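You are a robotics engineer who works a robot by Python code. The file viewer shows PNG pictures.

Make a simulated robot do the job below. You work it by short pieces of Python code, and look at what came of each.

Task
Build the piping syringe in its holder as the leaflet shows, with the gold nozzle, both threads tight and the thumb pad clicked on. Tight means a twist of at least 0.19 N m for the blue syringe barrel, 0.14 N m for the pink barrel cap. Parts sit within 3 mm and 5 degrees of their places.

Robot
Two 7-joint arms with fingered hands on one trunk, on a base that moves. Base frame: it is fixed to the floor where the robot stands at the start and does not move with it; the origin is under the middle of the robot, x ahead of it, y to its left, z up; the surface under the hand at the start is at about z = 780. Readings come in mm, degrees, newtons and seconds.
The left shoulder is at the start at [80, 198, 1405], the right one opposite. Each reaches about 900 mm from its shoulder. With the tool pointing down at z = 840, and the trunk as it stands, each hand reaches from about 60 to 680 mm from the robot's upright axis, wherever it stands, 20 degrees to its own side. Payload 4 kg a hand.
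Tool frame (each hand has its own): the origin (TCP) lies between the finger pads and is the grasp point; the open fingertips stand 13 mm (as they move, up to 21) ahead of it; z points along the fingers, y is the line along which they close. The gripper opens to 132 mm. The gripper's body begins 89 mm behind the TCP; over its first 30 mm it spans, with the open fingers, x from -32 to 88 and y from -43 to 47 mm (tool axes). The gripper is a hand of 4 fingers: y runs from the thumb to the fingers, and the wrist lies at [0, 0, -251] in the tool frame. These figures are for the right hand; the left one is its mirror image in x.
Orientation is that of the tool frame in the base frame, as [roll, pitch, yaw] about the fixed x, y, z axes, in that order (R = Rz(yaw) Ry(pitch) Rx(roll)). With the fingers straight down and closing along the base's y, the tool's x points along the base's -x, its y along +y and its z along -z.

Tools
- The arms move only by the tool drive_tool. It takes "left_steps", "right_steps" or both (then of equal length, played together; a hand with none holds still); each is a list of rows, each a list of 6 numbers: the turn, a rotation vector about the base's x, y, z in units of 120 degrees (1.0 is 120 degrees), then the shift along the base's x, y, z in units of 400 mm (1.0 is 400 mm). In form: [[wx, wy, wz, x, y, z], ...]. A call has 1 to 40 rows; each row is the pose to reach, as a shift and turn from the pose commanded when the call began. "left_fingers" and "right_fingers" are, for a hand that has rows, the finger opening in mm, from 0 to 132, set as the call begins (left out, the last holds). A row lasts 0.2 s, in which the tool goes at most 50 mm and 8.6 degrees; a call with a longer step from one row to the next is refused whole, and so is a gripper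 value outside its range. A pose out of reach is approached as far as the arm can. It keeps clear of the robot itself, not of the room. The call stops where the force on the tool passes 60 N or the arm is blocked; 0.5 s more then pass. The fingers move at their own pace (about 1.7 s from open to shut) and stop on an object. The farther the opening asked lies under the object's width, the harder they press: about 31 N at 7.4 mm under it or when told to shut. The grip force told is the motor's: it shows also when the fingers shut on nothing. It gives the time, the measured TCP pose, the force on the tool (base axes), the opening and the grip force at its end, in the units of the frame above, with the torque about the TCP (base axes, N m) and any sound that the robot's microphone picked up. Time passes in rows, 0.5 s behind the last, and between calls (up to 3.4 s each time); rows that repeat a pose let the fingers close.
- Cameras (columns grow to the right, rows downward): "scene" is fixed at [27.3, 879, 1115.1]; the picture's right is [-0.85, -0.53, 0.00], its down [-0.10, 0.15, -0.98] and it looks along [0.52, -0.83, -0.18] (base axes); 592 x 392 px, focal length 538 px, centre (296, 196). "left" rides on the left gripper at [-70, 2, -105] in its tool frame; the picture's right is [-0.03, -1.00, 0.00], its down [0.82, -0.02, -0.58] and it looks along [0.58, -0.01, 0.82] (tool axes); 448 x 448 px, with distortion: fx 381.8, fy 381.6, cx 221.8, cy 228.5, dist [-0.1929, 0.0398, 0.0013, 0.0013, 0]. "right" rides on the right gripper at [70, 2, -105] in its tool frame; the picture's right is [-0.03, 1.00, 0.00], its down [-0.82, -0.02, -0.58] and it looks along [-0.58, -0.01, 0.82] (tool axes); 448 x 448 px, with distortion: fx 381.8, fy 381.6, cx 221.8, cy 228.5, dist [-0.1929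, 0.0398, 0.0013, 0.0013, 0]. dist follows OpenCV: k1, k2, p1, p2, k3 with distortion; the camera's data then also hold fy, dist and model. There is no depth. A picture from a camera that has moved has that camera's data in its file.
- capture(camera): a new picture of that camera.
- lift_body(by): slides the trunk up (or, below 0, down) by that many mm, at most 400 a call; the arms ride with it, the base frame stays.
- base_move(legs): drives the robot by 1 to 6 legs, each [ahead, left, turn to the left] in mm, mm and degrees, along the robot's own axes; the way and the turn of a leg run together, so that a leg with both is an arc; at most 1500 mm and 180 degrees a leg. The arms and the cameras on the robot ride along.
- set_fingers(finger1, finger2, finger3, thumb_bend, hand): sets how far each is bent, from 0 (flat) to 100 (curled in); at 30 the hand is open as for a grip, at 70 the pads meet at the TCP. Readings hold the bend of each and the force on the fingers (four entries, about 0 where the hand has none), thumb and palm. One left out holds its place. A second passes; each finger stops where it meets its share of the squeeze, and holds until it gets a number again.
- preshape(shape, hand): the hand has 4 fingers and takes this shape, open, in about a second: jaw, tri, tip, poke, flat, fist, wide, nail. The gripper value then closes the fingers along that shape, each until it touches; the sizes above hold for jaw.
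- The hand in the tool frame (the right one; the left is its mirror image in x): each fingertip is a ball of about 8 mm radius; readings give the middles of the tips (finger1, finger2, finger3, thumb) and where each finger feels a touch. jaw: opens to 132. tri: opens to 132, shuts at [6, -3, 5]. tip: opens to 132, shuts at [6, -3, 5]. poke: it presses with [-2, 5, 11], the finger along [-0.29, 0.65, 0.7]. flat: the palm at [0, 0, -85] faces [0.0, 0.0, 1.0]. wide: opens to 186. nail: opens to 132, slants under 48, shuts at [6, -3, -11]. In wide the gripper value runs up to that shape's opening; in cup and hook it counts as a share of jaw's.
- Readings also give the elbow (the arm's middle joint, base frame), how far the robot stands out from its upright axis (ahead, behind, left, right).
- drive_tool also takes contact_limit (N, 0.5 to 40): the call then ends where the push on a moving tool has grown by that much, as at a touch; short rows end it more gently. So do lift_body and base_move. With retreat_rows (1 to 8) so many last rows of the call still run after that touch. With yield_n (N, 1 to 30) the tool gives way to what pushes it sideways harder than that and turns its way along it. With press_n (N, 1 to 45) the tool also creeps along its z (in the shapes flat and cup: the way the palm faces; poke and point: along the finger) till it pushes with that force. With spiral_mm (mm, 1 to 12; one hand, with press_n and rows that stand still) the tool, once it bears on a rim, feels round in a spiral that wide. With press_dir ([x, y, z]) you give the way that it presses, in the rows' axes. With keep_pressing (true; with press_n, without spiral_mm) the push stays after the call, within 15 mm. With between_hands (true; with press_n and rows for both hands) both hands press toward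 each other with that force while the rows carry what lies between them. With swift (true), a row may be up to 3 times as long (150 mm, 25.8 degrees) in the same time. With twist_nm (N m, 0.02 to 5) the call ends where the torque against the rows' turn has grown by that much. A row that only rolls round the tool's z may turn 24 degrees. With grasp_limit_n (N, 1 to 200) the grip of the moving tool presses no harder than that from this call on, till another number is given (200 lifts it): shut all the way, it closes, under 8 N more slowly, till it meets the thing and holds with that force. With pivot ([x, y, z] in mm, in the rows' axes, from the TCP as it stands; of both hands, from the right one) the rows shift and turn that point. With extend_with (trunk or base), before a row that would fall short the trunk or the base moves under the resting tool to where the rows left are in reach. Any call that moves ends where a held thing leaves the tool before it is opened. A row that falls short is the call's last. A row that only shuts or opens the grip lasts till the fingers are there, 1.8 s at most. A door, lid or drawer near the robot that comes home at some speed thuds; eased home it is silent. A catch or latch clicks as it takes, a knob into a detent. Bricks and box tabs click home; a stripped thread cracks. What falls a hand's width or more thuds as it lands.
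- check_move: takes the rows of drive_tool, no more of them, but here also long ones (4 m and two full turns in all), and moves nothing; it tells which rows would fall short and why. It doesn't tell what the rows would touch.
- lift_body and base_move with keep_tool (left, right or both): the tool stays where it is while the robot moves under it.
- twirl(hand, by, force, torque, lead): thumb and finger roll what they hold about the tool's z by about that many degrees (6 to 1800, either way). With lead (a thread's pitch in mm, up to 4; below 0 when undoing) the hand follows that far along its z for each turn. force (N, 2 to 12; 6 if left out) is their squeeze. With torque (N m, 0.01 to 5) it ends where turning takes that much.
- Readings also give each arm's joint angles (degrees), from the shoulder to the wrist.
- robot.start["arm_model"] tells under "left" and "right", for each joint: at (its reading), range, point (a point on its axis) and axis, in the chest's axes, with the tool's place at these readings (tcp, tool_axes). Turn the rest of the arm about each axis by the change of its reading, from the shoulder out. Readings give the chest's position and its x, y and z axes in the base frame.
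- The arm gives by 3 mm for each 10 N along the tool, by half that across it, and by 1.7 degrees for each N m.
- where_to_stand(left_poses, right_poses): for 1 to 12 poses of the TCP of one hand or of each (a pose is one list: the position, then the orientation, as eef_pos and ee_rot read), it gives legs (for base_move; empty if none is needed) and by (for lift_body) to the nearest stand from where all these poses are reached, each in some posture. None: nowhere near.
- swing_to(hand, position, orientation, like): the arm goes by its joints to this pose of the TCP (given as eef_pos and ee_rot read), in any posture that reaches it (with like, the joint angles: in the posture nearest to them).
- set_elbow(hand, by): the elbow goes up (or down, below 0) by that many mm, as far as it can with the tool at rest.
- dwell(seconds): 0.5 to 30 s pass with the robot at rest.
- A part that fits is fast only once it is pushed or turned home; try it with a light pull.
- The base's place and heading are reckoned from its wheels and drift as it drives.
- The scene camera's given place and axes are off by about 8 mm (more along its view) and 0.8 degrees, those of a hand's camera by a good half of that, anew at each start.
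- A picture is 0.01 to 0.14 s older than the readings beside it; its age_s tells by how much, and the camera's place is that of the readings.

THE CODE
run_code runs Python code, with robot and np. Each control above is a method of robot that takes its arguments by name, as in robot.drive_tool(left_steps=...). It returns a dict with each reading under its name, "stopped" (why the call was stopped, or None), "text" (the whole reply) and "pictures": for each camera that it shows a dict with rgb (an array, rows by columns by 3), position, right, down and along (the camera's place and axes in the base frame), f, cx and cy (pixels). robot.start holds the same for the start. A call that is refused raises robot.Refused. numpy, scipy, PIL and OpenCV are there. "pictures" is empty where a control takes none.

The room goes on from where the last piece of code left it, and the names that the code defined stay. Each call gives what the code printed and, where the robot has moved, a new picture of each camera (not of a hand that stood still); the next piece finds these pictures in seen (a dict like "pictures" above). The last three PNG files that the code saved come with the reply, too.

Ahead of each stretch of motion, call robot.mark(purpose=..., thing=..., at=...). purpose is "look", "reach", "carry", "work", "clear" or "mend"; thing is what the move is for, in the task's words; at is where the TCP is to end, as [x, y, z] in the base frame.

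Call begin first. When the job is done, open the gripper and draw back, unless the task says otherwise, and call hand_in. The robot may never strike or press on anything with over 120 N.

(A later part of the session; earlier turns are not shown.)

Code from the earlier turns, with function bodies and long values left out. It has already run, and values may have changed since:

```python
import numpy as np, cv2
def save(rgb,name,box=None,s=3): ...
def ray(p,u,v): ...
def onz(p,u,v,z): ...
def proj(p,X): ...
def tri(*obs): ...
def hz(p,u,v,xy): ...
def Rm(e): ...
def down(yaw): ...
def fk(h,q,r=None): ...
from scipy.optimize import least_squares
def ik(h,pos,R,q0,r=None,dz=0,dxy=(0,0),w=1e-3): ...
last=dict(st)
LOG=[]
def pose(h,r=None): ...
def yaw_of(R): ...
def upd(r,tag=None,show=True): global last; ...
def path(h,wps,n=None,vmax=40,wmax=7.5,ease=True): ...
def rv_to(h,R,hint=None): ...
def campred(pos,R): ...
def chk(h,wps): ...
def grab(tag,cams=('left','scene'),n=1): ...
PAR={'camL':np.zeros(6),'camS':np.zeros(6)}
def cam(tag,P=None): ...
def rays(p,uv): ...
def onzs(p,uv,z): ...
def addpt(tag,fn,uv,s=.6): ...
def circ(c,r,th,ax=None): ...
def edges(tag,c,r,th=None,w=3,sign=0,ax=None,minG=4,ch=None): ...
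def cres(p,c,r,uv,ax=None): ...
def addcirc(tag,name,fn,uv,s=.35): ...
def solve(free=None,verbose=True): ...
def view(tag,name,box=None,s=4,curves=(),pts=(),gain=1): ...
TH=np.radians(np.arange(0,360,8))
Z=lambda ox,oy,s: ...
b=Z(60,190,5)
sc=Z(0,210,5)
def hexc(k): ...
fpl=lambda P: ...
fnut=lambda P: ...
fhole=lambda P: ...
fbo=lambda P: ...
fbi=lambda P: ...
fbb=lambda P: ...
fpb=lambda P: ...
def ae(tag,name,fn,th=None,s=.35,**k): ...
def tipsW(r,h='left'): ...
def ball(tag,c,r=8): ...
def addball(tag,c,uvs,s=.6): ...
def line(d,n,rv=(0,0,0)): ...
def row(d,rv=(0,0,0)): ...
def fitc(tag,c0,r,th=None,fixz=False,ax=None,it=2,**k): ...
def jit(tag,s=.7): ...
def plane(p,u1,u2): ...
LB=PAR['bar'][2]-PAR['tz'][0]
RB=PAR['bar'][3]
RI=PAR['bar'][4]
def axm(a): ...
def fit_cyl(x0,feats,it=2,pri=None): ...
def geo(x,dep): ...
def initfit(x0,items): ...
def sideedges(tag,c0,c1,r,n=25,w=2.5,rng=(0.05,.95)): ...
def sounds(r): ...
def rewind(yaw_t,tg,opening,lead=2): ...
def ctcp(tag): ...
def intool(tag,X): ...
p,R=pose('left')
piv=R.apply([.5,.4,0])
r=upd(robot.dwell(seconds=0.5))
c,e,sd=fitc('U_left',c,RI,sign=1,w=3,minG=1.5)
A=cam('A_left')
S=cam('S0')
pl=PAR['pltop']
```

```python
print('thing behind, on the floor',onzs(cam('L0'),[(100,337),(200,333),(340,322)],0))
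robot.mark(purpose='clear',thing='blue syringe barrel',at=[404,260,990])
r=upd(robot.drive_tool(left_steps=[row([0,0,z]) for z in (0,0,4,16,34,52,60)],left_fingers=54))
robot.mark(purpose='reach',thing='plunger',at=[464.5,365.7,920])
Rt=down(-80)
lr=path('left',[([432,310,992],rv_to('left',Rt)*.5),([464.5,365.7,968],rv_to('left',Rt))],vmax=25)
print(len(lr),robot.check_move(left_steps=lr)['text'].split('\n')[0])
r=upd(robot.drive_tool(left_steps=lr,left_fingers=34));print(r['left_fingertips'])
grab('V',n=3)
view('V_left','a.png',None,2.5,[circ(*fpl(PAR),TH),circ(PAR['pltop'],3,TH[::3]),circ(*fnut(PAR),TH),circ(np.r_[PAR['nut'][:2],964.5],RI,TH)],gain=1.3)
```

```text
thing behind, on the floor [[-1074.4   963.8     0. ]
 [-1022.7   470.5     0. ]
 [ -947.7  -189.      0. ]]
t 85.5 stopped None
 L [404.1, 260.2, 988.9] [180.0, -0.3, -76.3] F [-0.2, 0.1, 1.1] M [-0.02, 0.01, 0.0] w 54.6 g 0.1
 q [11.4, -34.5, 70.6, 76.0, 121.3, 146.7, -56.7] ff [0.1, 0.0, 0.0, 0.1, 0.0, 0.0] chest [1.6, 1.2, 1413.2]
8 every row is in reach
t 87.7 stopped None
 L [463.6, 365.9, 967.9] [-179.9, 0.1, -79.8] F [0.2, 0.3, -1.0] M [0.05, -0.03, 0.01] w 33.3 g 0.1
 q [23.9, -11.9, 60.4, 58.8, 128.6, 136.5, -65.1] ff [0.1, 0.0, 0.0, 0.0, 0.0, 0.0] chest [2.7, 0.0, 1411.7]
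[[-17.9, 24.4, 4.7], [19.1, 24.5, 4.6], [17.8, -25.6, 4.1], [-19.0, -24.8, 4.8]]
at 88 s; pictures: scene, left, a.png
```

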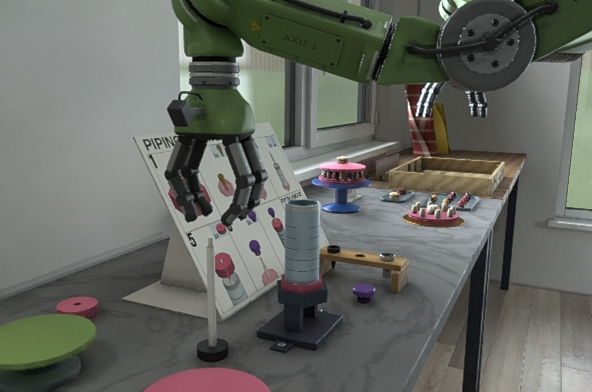

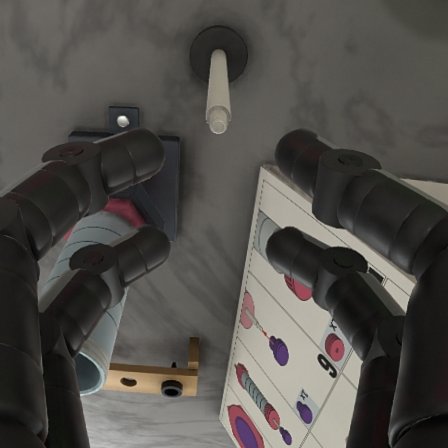

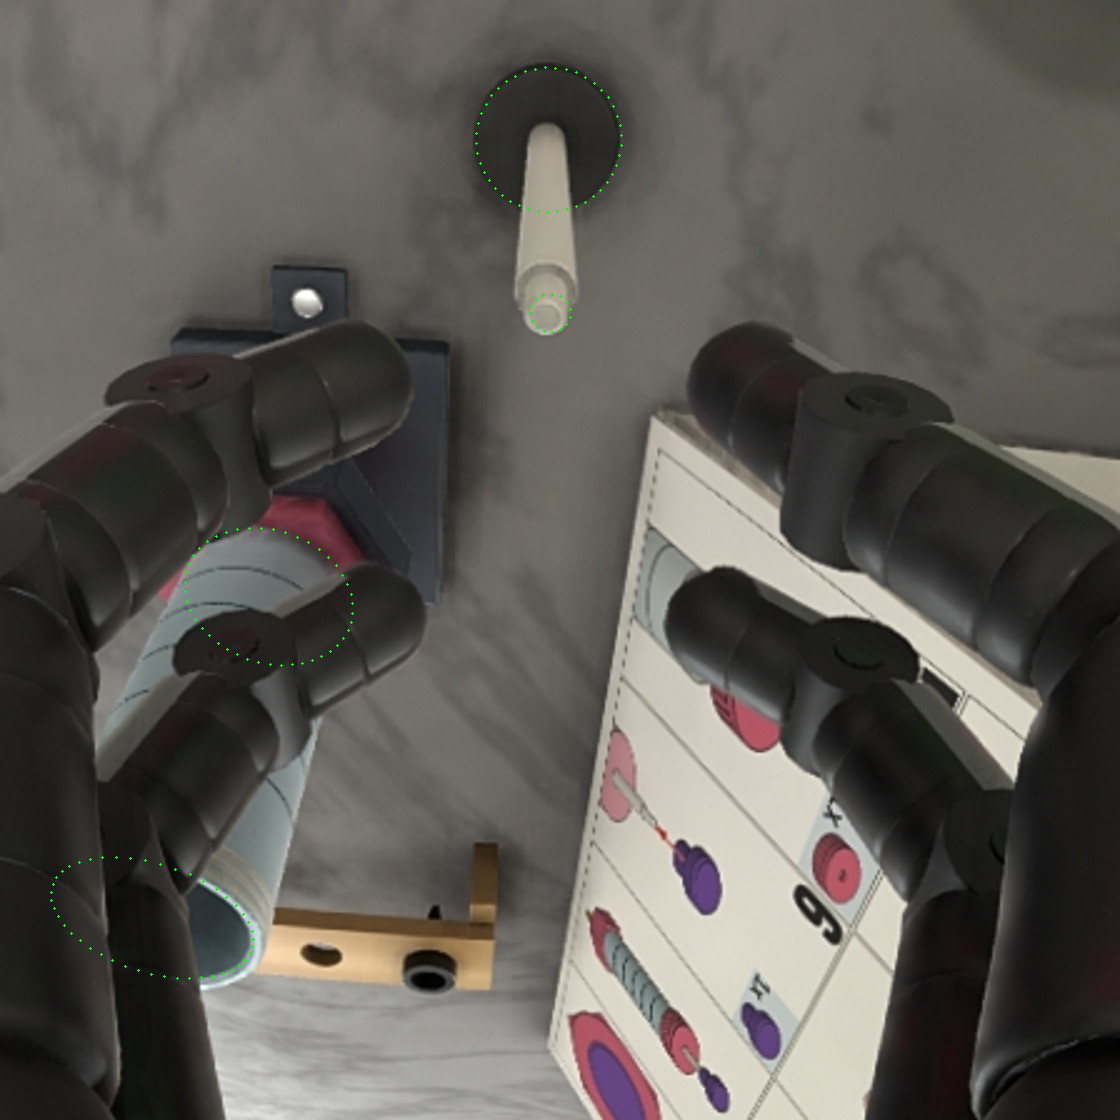

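```python
bk=125
r=chk('left',[([464.5+bk,365.7,968],[0,0,0]),([464.5+bk,365.7,920],[0,0,0]),([464.5+bk,365.7,1050],[0,0,0]),([440+bk,310,1120],[0,0,0]),([407+bk,241,1122],[0,0,0]),([407+bk,241,990],[0,0,0])]);t_=r['text'].split('\n')[0];print(t_)
assert 'every row' in t_
r=upd(robot.base_move(legs=[[-bk,0,0]],keep_tool='left'));print(r['robot x, y, heading'],r['trunk travel left (down, up)'],r['right_eef_pos'])
grab('W',n=3)
view('W_left','a.png',None,2.5,[circ(*fpl(PAR),TH),circ(PAR['pltop'],3,TH[::3]),circ(*fnut(PAR),TH),circ(np.r_[PAR['nut'][:2],964.5],RI,TH),PAR['s2'],PAR['leaf']],gain=1.3)
```

```text
every row is in reach
t 90.9 stopped None
 L [466.7, 366.6, 967.6] [-179.9, 0.1, -79.7] F [0.3, -0.9, -1.0] M [-0.01, 0.01, 0.01] w 33.3 g 0.0
 q [18.5, 22.0, 37.7, 40.1, 136.8, 123.8, -51.4] ff [0.0, 0.0, 0.1, 0.1, 0.1, 0.0] chest [-119.1, -1.1, 1412.9]
[-124.6, 0.7, -0.0] [-822.0, 18.0] [285.1, -441.8, 1065.4]
at 91 s; pictures: scene, right, a.png
```

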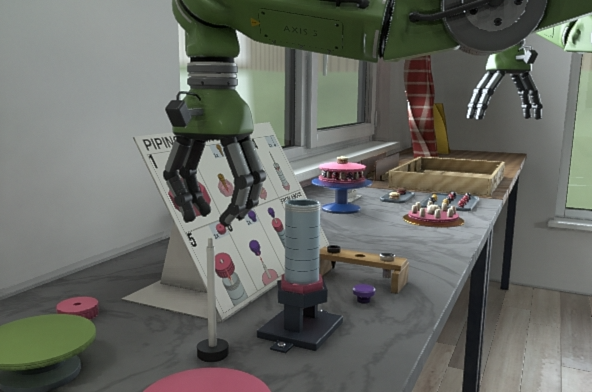

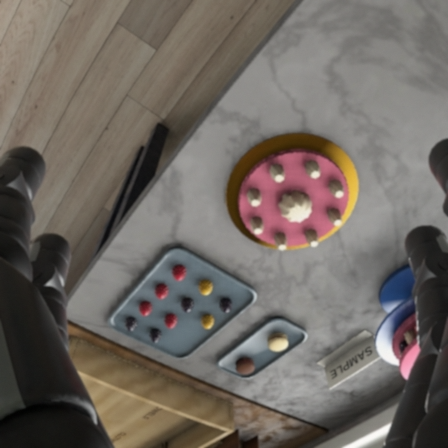

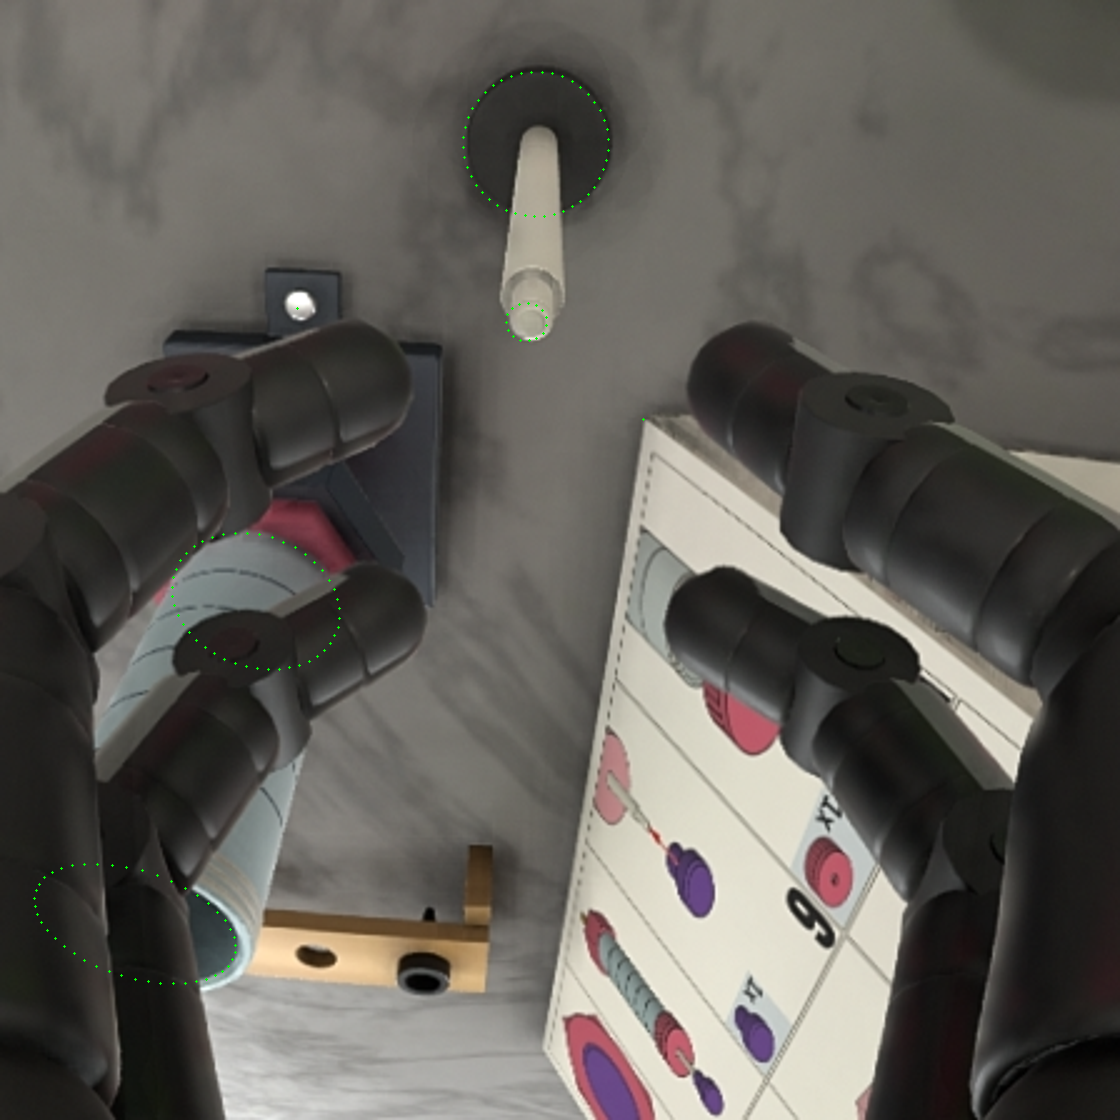

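```python
for t,uv in (('V_left',(546.5/2.5,315/2.5)),('W_left',(529.5/2.5,322/2.5))):
    top=onzs(cam(t),uv,934.3)[0];c,e,sd=fitc(t,fpl(PAR)[0],20.4,th=np.r_[-40:60:8,140:250:8],fixz=True,sign=1,w=3)
    print(t,top,intool(t,top),c,intool(t,c),ctcp(t)[0])
rod=(intool('W_left',top)+intool('W_left',c))/2
p,R=pose('left');d=R.apply([rod[0]+18.2,rod[1]-0.3,0]);print(rod,d)
dz=919-ctcp('W_left')[0][2]
r=upd(robot.drive_tool(left_steps=[row([d[0]*f,d[1]*f,dz*g_]) for f,g_ in ((.5,.08),(1,.25),(1,.5),(1,.75),(1,.92),(1,1))],left_fingers=24));print(r['left_fingertips'])
grab('X',n=2)
view('X_left','a.png',(120,30,320,250),5,[ball('X_left',c,7.7) for c in tipsW(last)],gain=1.4)
view('X_scene','b.png',(150,170,270,370),5,gain=1.3)
```

```text
V_left [460.9 383.1 934.3] [-17.3   1.   33.6] [460.6 383.5 792.2] [-17.5   1.6 175.7] [464.8 366.2 967.9]
W_left [461.9 383.6 934.3] [-16.6   3.5  32.6] [462.2 384.1 792.2] [-16.8   3.6 174.7] [468.1 367.9 966.9]
[-16.7   3.5 103.7] [-2.9 -2.1 -0. ]
t 92.9 stopped None
 L [463.4, 364.5, 920.1] [-179.9, 0.1, -79.7] F [-0.8, -0.1, 0.9] M [-0.01, 0.01, 0.01] w 24.6 g 0.1
 q [18.3, 22.9, 30.8, 40.2, 141.9, 114.8, -46.2] ff [0.0, 0.0, 0.1, 0.0, 0.0, 0.0] chest [-119.4, -1.1, 1412.9]
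[[-18.1, 19.4, 5.2], [18.4, 20.2, 4.3], [18.4, -18.9, 4.8], [-19.5, -20.4, 4.9]]
at 93 s; pictures: scene, left, a.png, b.png
```

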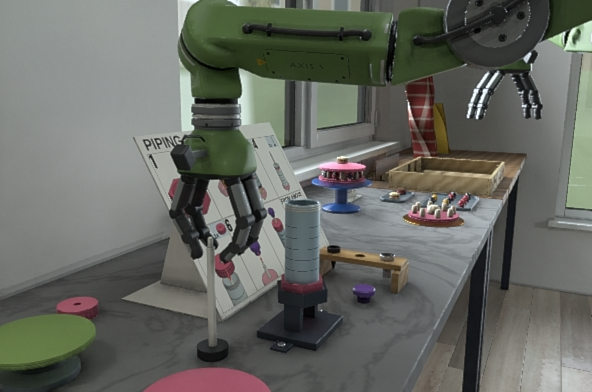

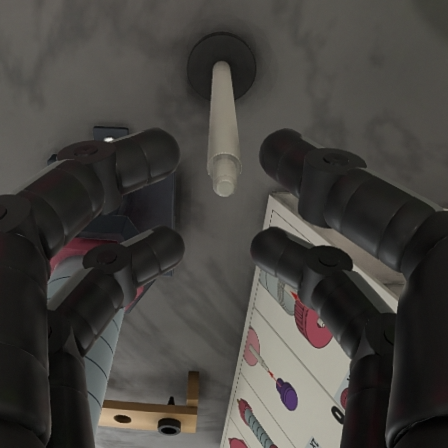

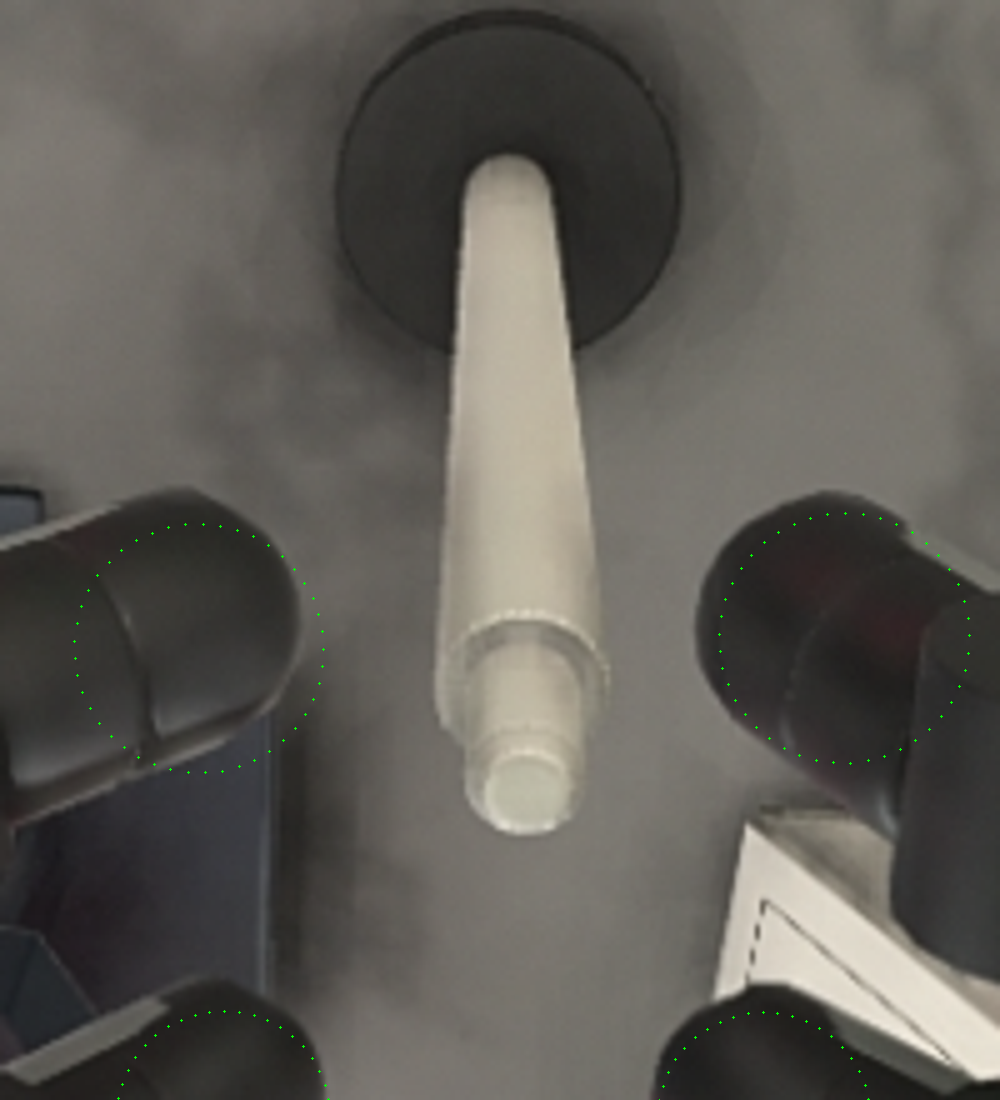

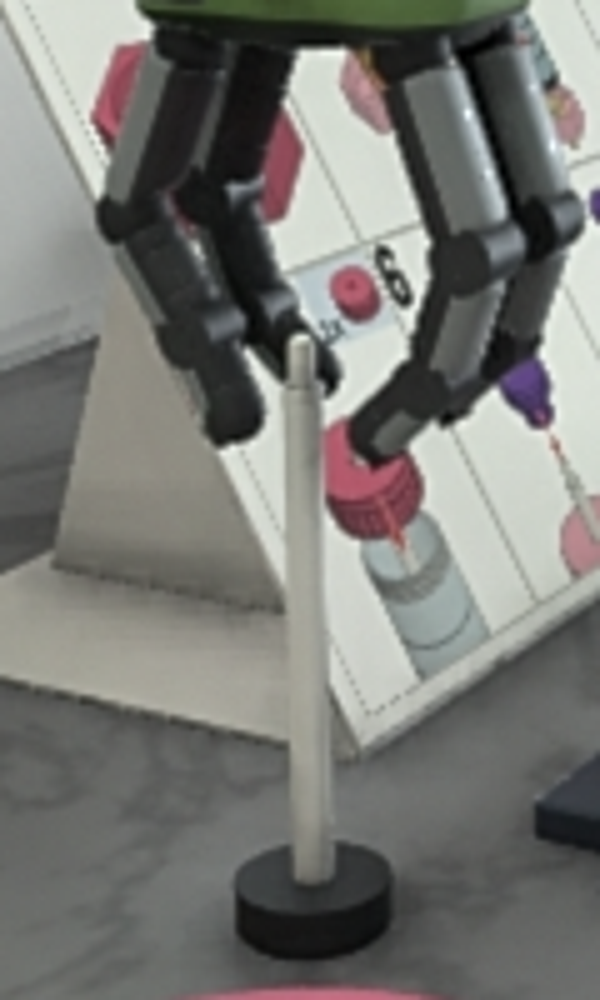

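```python
r=upd(robot.drive_tool(left_steps=[row([1.3,.2,0])]),show=False)
r=upd(robot.drive_tool(left_steps=[row([0,0,0])]*4,left_fingers=0,grasp_limit_n=14));print(r['left_fingertips'],[l for l in r['text'].split('\n') if 'touch' in l])
grab('Y',n=2)
view('Y_left','a.png',(120,30,320,280),4.5,gain=1.4)
view('Y_scene','b.png',(150,170,270,370),5,gain=1.3)
```

```text
t 95.2 stopped None
 L [464.1, 364.9, 920.2] [-179.9, 0.1, -79.7] F [-0.2, 0.2, -0.4] M [-0.04, 0.02, 0.0] w 4.8 g 14.4
 q [18.3, 23.3, 30.5, 40.0, 142.0, 114.7, -46.1] ff [11.6, 0.1, 0.0, 0.1, 11.7, 0.0] chest [-119.4, -1.0, 1412.9]
[[-18.0, 9.5, 4.0], [17.5, 4.3, 3.6], [18.3, -6.1, 3.8], [-18.5, -10.9, 4.9]] ['left_touch: [[-17.6, 4.7, 3.6], -, -, [-18.4, -5.4, 4.5]]']
at 95 s; pictures: scene, left, a.png, b.png
```

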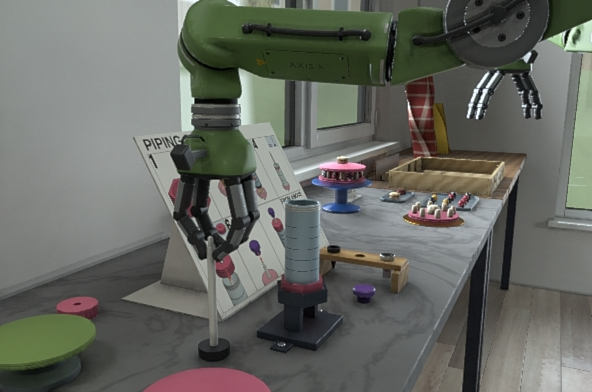

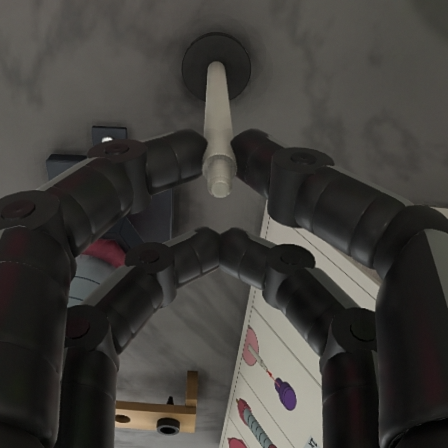

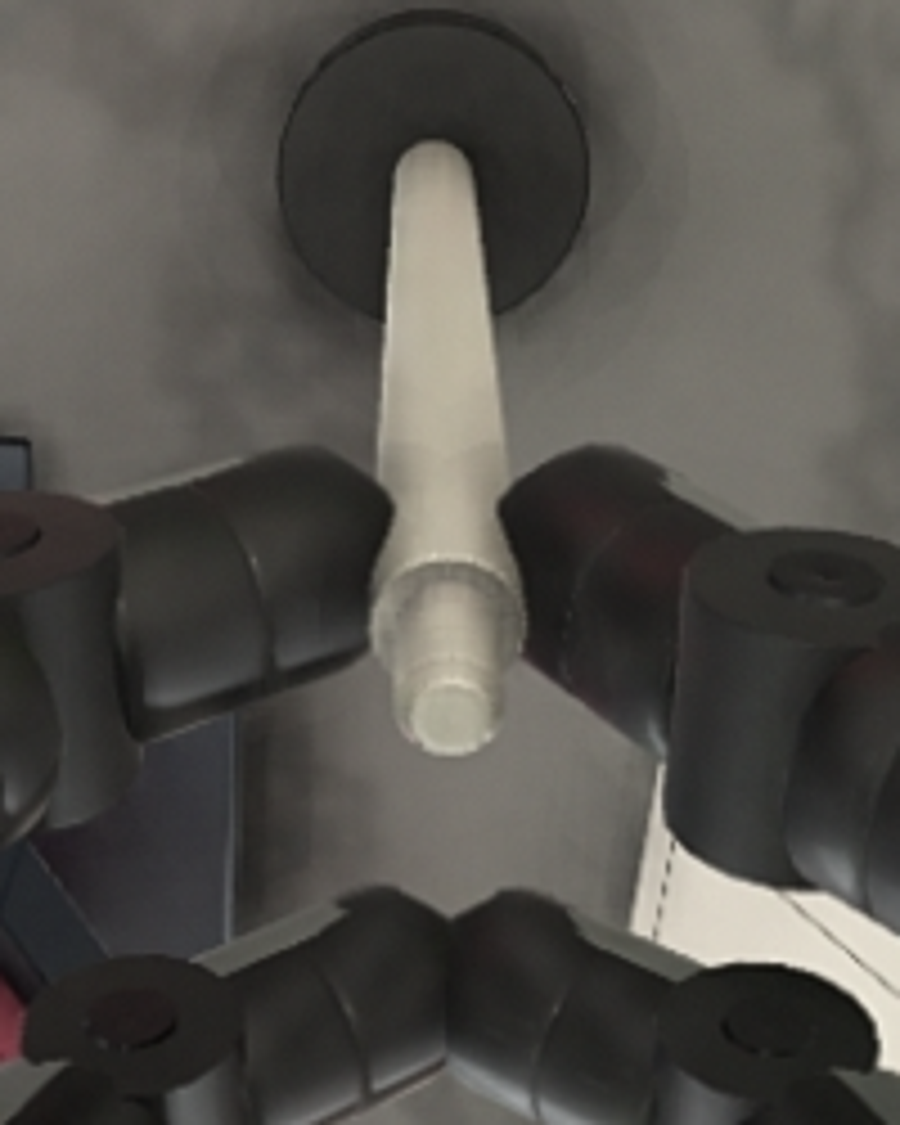

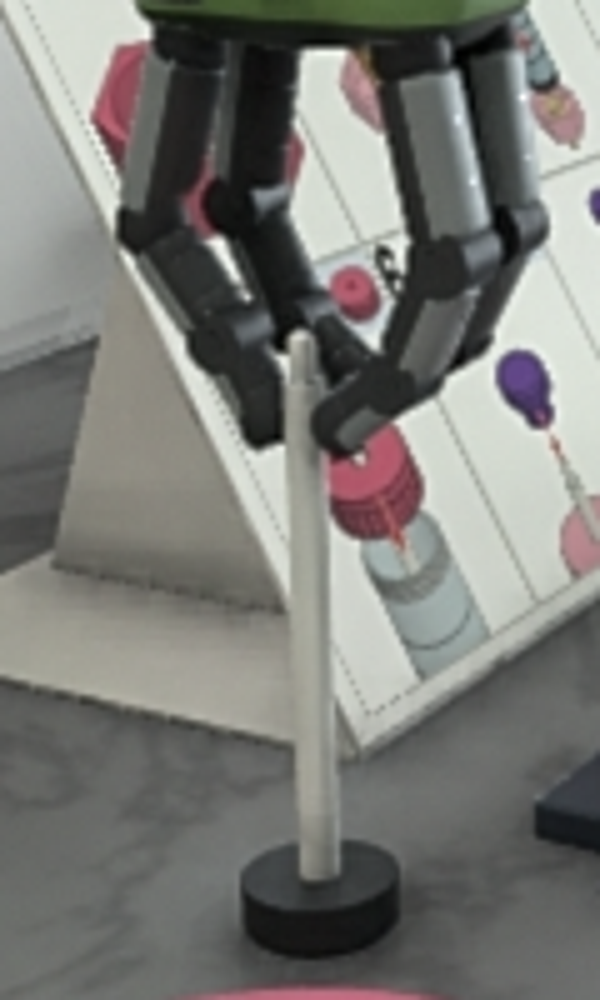

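```python
robot.mark(purpose='carry',thing='plunger',at=[408,241.5,993])
lr=path('left',[([463,362,980],[0,0,0]),([449,328,1100],[0,0,0]),([422,272,1126],[0,0,0]),([408.6,241.6,1116],[0,0,0])],vmax=28)
t_=robot.check_move(left_steps=lr)['text'].split('\n')[0];print(len(lr),t_);assert 'every row' in t_
r=upd(robot.drive_tool(left_steps=lr))
grab('Z',n=3)
view('Z_left','a.png',(150,0,290,220),5.5,gain=1.4)
view('Z_scene','b.png',(255,30,355,240),5,gain=1.2)
```

```text
13 every row is in reach
t 98.4 stopped None
 L [408.4, 240.9, 1115.1] [-179.9, 0.1, -79.7] F [0.3, 0.2, -0.9] M [-0.02, -0.02, -0.03] w 4.6 g 13.8
 q [5.4, -3.5, 87.0, 32.8, 112.2, 156.8, -63.0] ff [11.9, 0.0, 0.0, 0.0, 12.0, 0.0] chest [-119.6, 0.4, 1415.6]
at 98 s; pictures: scene, left, a.png, b.png
```

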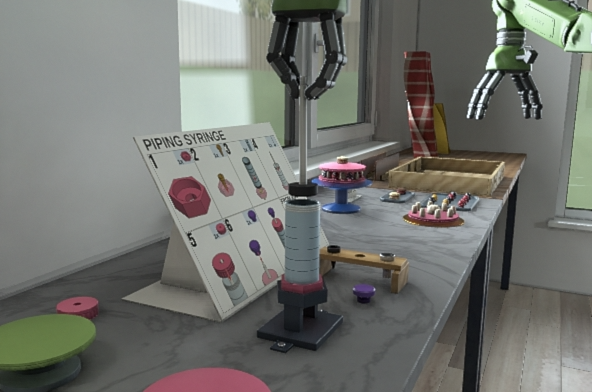

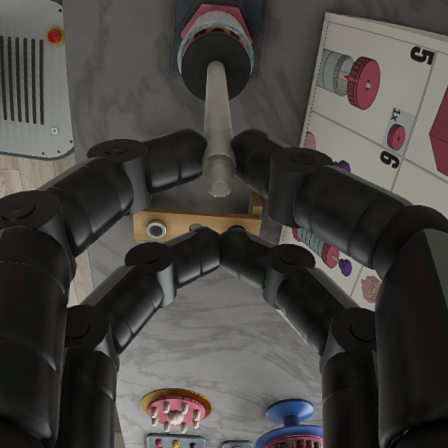

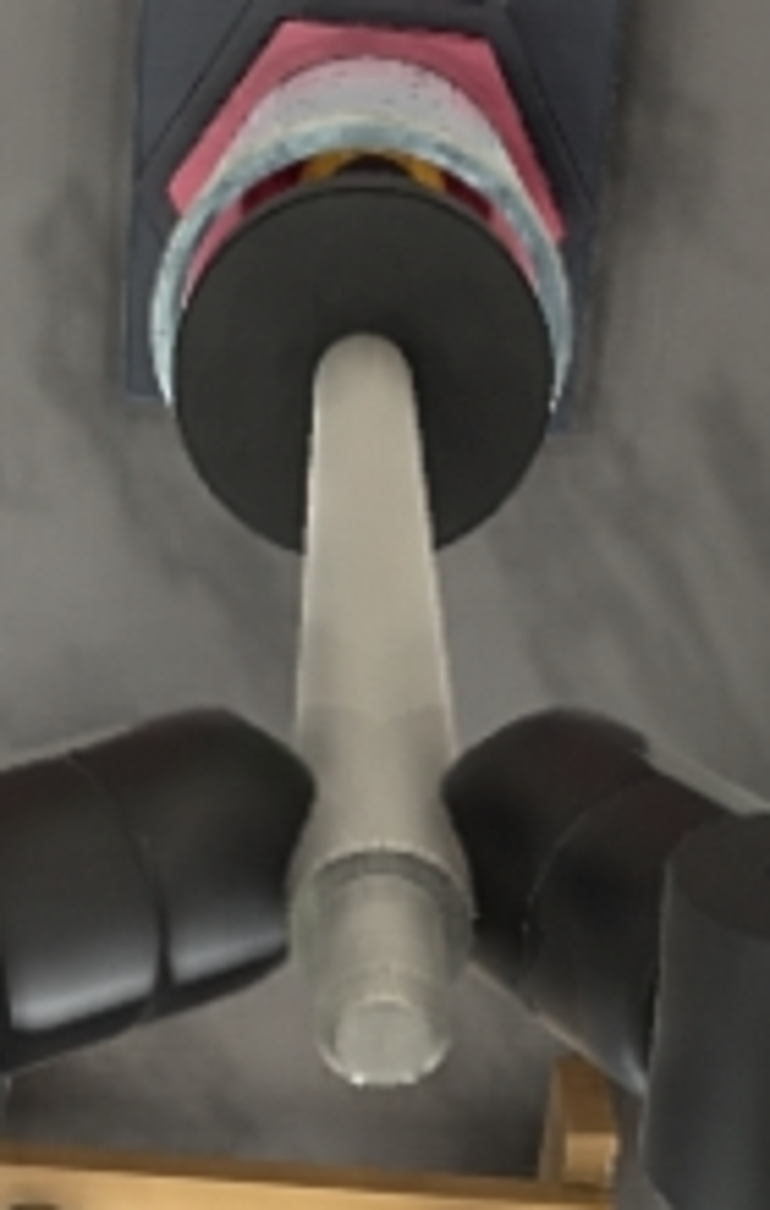

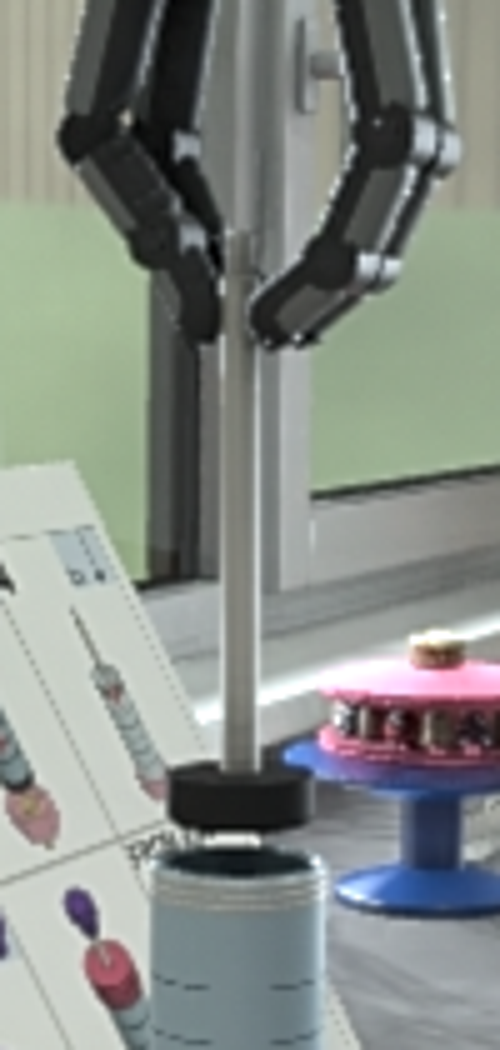

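```python
z55=Z(150,0,5.5);tz=ctcp('Z_left')[0][2];print(ctcp('Z_left')[0],ctcp('X_left')[0],ctcp('Y_left')[0])
zpt=792.2+(tz-ctcp('Y_left')[0][2])+1.2
c0=onzs(cam('Z_left'),z55(366,373),zpt)[0]
cp,e1,sd=fitc('Z_left',c0,20.4,th=np.r_[-20:70:6,130:230:6]+0,fixz=True,sign=1,w=2);print('piston top',cp,sd,len(e1))
cb0=onzs(cam('Z_left'),z55(362,330),964.5)[0]
cb,e2,sd=fitc('Z_left',cb0,RI,th=np.arange(45,160,4),fixz=True,sign=1,w=2);print('barrel inner',cb,sd,len(e2))
cb2,e3,sd=fitc('Z_left',cb0,RB,th=np.r_[0:45:4,160:200:4],fixz=True,sign=-1,w=2);print('barrel outer',cb2,sd,len(e3))
top=onzs(cam('Z_left'),z55(384,1040),zpt+142.1)[0];print('rod top',top,'tilt',np.degrees((top-cp)[:2]/142))
view('Z_left','a.png',(165,0,270,110),10,[circ(cp,20.4,TH),circ(cb,RI,TH)],[e1,e2,e3],gain=1.4)
o,u=sideedges('Z_scene',cp-[0,0,10],cp-[0,0,3],20.4,n=4);print(o)
o,u=sideedges('Z_scene',np.r_[cb[:2],925],np.r_[cb[:2],952],23.8,n=6);print(o,u)
view('Z_scene','b.png',(275,170,335,230),14,[circ(cp,20.4,TH),circ(cp-[0,0,12],20.4,TH),circ(cb,RB,TH)],gain=1.3)
```

```text
[ 410.8  241.  1115.2] [462.7 365.9 920.1] [464.7 364.8 919.8]
piston top [404.8 259.4 988.8] 0.1966738201191519 32
barrel inner [404.5 259.9 964.5] 0.5548313354225264 25
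barrel outer [404.4 260.3 964.5] 0.16465208635242587 21
rod top [ 407.   258.6 1130.9] tilt [ 0.9 -0.3]
[[979.1   1.1  -1.9]
 [981.2   1.2  -1.9]
 [983.3   1.6  -2. ]
 [985.4   1.6  -2. ]]
[[926.4  -2.3  -1.9]
 [931.2  -2.5  -2.1]
 [936.1  -3.4  -2. ]
 [940.9   0.3   0.7]
 [945.8   0.3   0.5]
 [950.6   0.3  -2.2]] [-0.9 -0.5  0. ]
at 98 s; pictures: a.png, b.png
```

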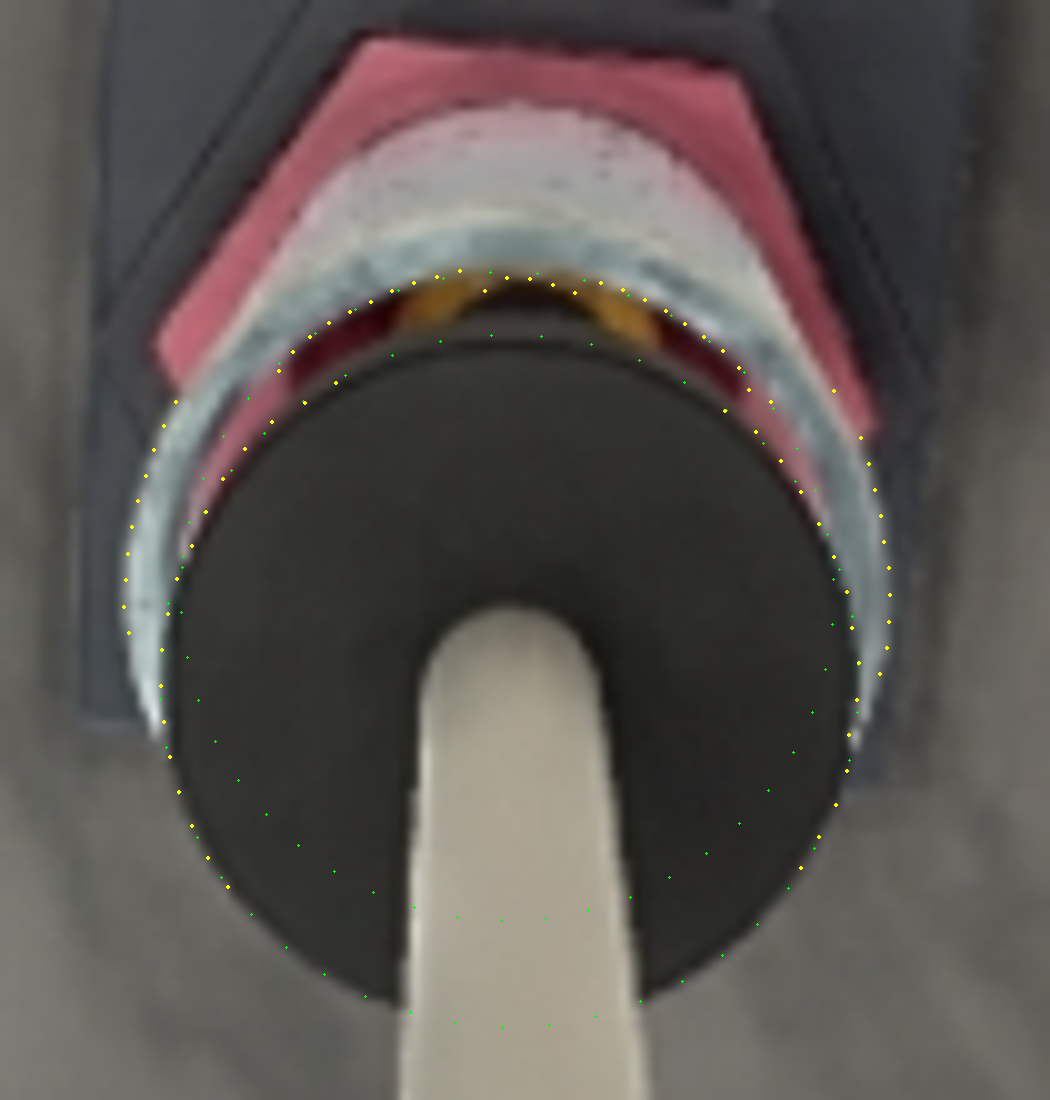

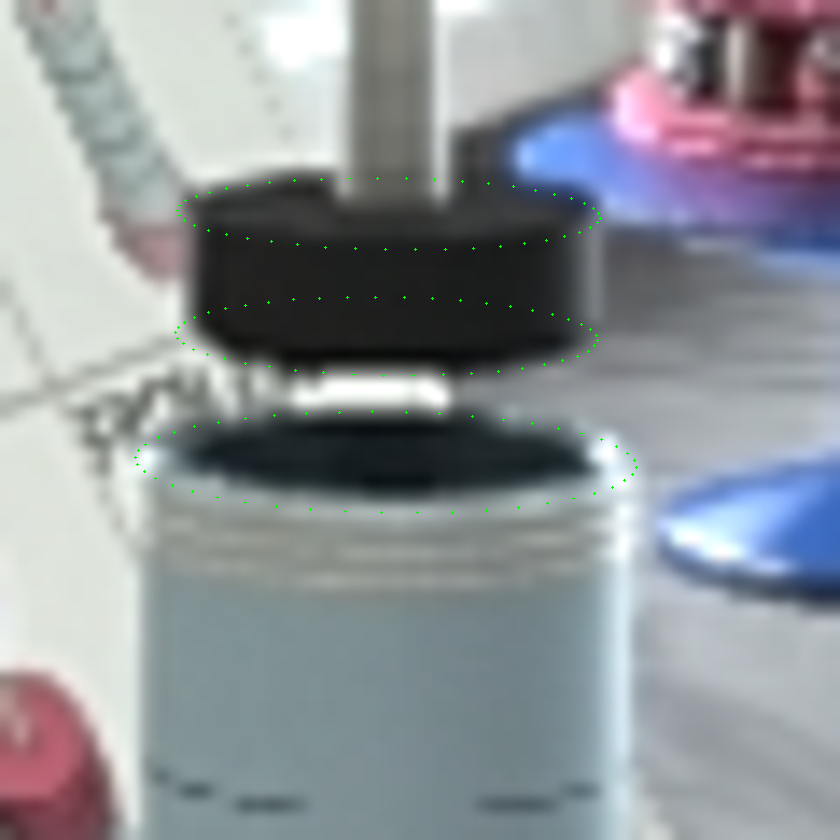

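```python
zs=[3,6,9,12,15,18,22,27]+list(range(32,118,5))+[120,122,124,126,128,130]
def lat(z): f=np.clip((z-22)/90,0,1);return np.array([-.2,.6])*min(1,z/6)+np.array([-2.0,.7])*f
r=upd(robot.drive_tool(left_steps=[row([*lat(z),-z]) for z in zs],contact_limit=4));print(sounds(r),r['left_fingertips'])
grab('AA',n=3)
view('AA_left','a.png',(130,30,310,230),5.5,gain=1.5)
view('AA_scene','b.png',(255,110,355,320),5,gain=1.2)
```

```text
t 105.1 stopped stopped in row 31 (left hand): the force on the tool changed by as much as was asked; the commanded pose now lies on the row's line, as far along as the tool got
 L [405.6, 242.8, 994.0] [-179.9, 0.2, -79.7] F [0.4, -0.6, 1.9] M [0.03, 0.0, 0.02] w 5.0 g 13.7
 q [5.6, -4.8, 61.8, 50.8, 127.9, 137.3, -47.4] ff [13.6, 0.0, 0.0, 0.0, 13.8, 0.0] chest [-119.6, 0.4, 1415.6]
["left joints allow a turn about the tool's z of: [140.0, -240.0]"] [[-18.0, 9.5, 4.0], [17.5, 4.3, 3.6], [18.3, -6.1, 3.8], [-17.9, -9.1, 4.1]]
at 105 s; pictures: scene, left, a.png, b.png
```

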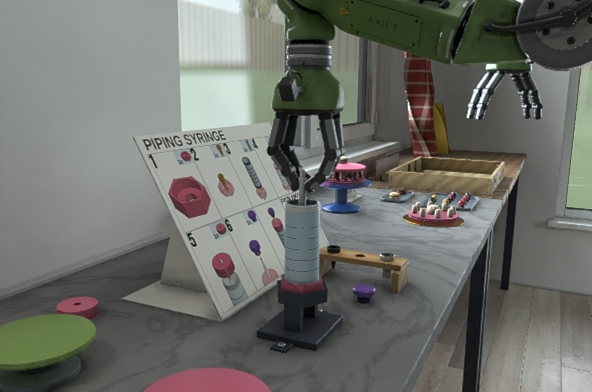

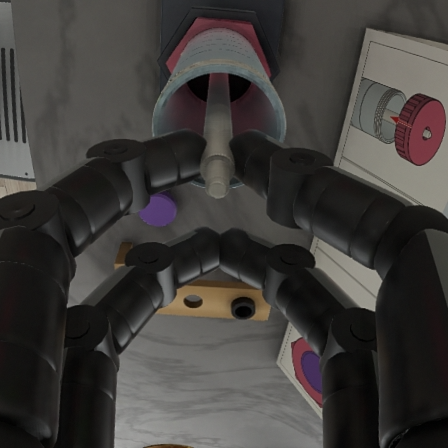

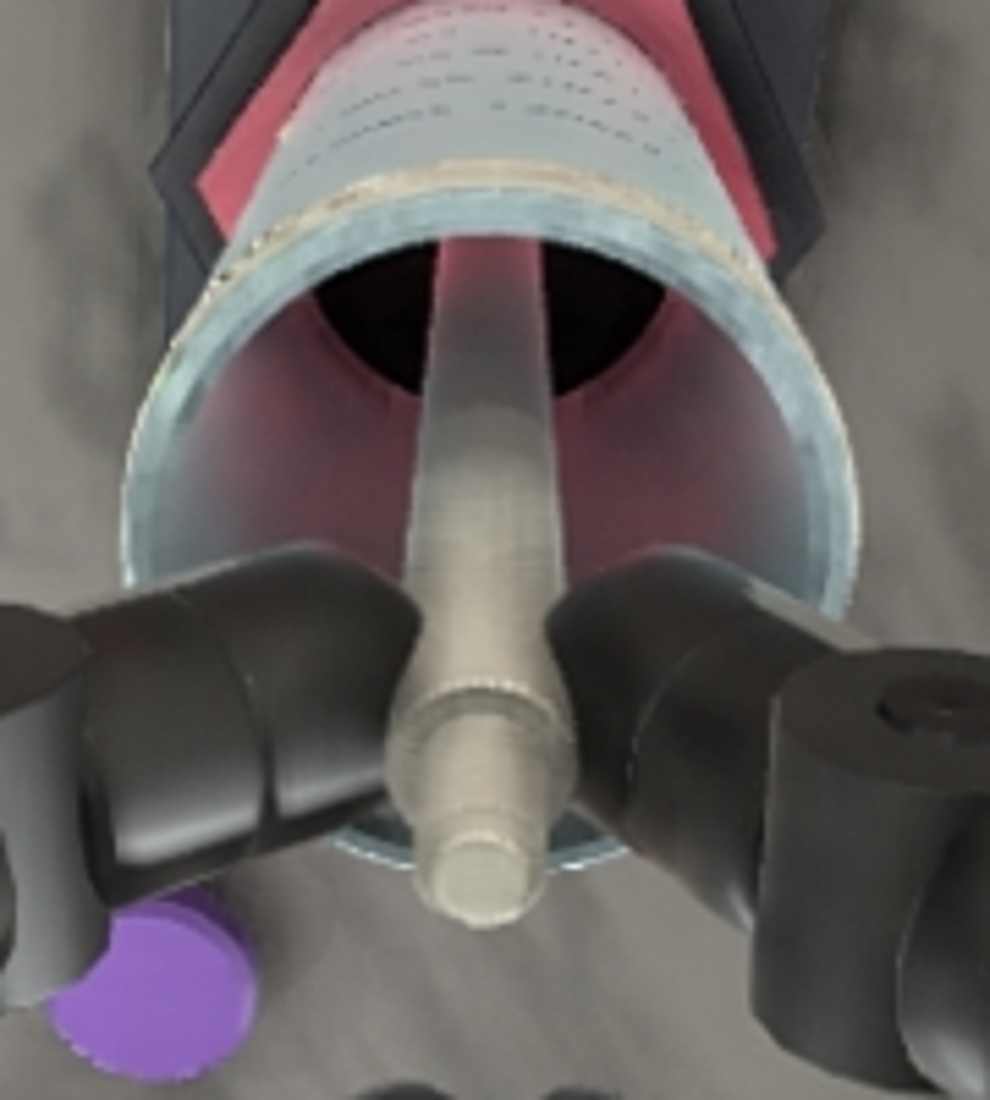

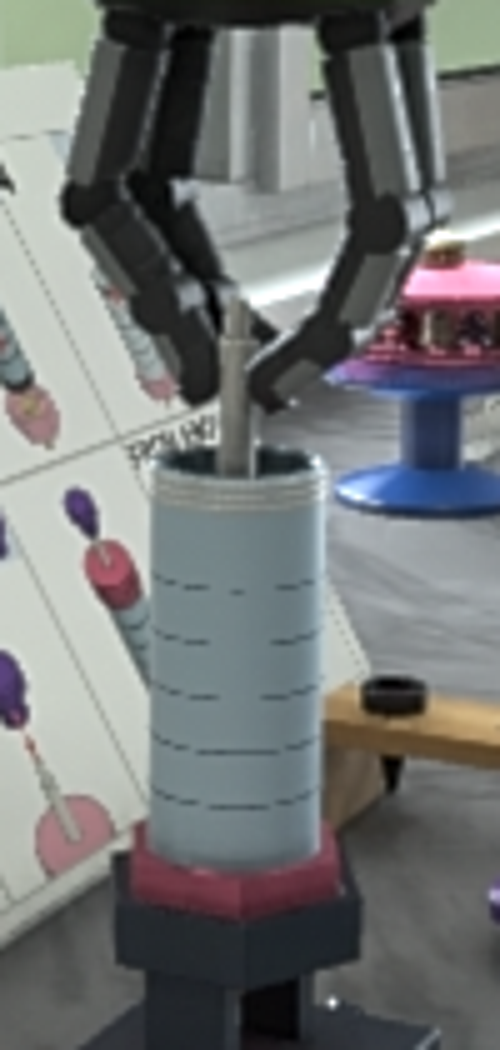

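```python
robot.mark(purpose='clear',thing='plunger',at=[406,243,1045])
r=upd(robot.drive_tool(left_steps=[row([0,0,z]) for z in (0,0,3,12,28,44,52)],left_fingers=40))
grab('AB',n=3)
J=cam('J_left');A=cam('A_left');S=cam('S0')
uvJ=np.array([(770,520),(778,470),(800,420),(775,590),(800,655),(940,330),(1030,308)])/2.5
uvA=np.array([b(511,925),b(1012,890),b(760,1036),b(620,1005),b(900,1010)]);uvS=np.array([sc(482,600),sc(300,520),sc(100,540),sc(420,535)])
def f(x): return np.r_[cres(J,x[:3],x[3],uvJ[[0,3,4]]),cres(A,x[:3],x[3],uvA),cres(S,x[:3],x[3],uvS)]
s=least_squares(f,[680,510,830,70]);print('green disc',s.x,s.fun)
print('foot plate',onzs(J,np.array([(190,490),(255,0)])/2.5,783),onzs(cam('Z_scene'),[(122,298),(220,322)],781))
def skel(r_,h='left'):
    P_,M_,pts=fk(h,r_[h+'_joint angles'],r_);return P_,M_,pts
rk=[x for x in LOG if x.get('clock')==36.1][0];P_,M_,pts=skel(rk);print(pts)
seg=lambda a_,b_:np.linspace(a_,b_,20)
view('K_scene','a.png',(60,0,420,260),3.3,[seg(pts[3],pts[5]),seg(pts[5],P_),circ(pts[5],45,TH),PAR['leaf']+0,np.array([663,318,1045])],gain=1.3)
view('AB_left','b.png',(130,0,310,200),5,gain=1.3)
```

```text
t 108.1 stopped None
 L [405.8, 242.4, 1045.4] [-179.9, 0.1, -79.7] F [-0.3, 0.2, -0.5] M [0.02, -0.04, -0.01] w 38.9 g 0.1
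 q [5.7, -5.5, 71.8, 46.1, 120.7, 146.8, -54.7] ff [0.0, 0.0, 0.0, 0.0, 0.0, 0.1] chest [-119.7, 0.3, 1415.6]
green disc [601.9 528.4 826.8  63.8] [-1.9  1.5  0.5 -0.6  0.1 -0.7  0.5 -0.2  0.6  0.3 -1.3  0.5]
foot plate [[701.7 323.  783. ]
 [562.8 307.2 783. ]] [[707.1 318.1 781. ]
 [515.6 303.3 781. ]]
[array([  81.4,  195.5, 1511.1]), array([  81.3,  195.6, 1411. ]), array([ 164.5,  227.8, 1268.8]), array([ 311.6,  284.7, 1200.6]), array([ 396.9,  317.6, 1151. ]), array([ 588.5,  391.6, 1121.4]), array([ 588.4,  391.7, 1051.4])]
at 108 s; pictures: scene, left, a.png, b.png
```

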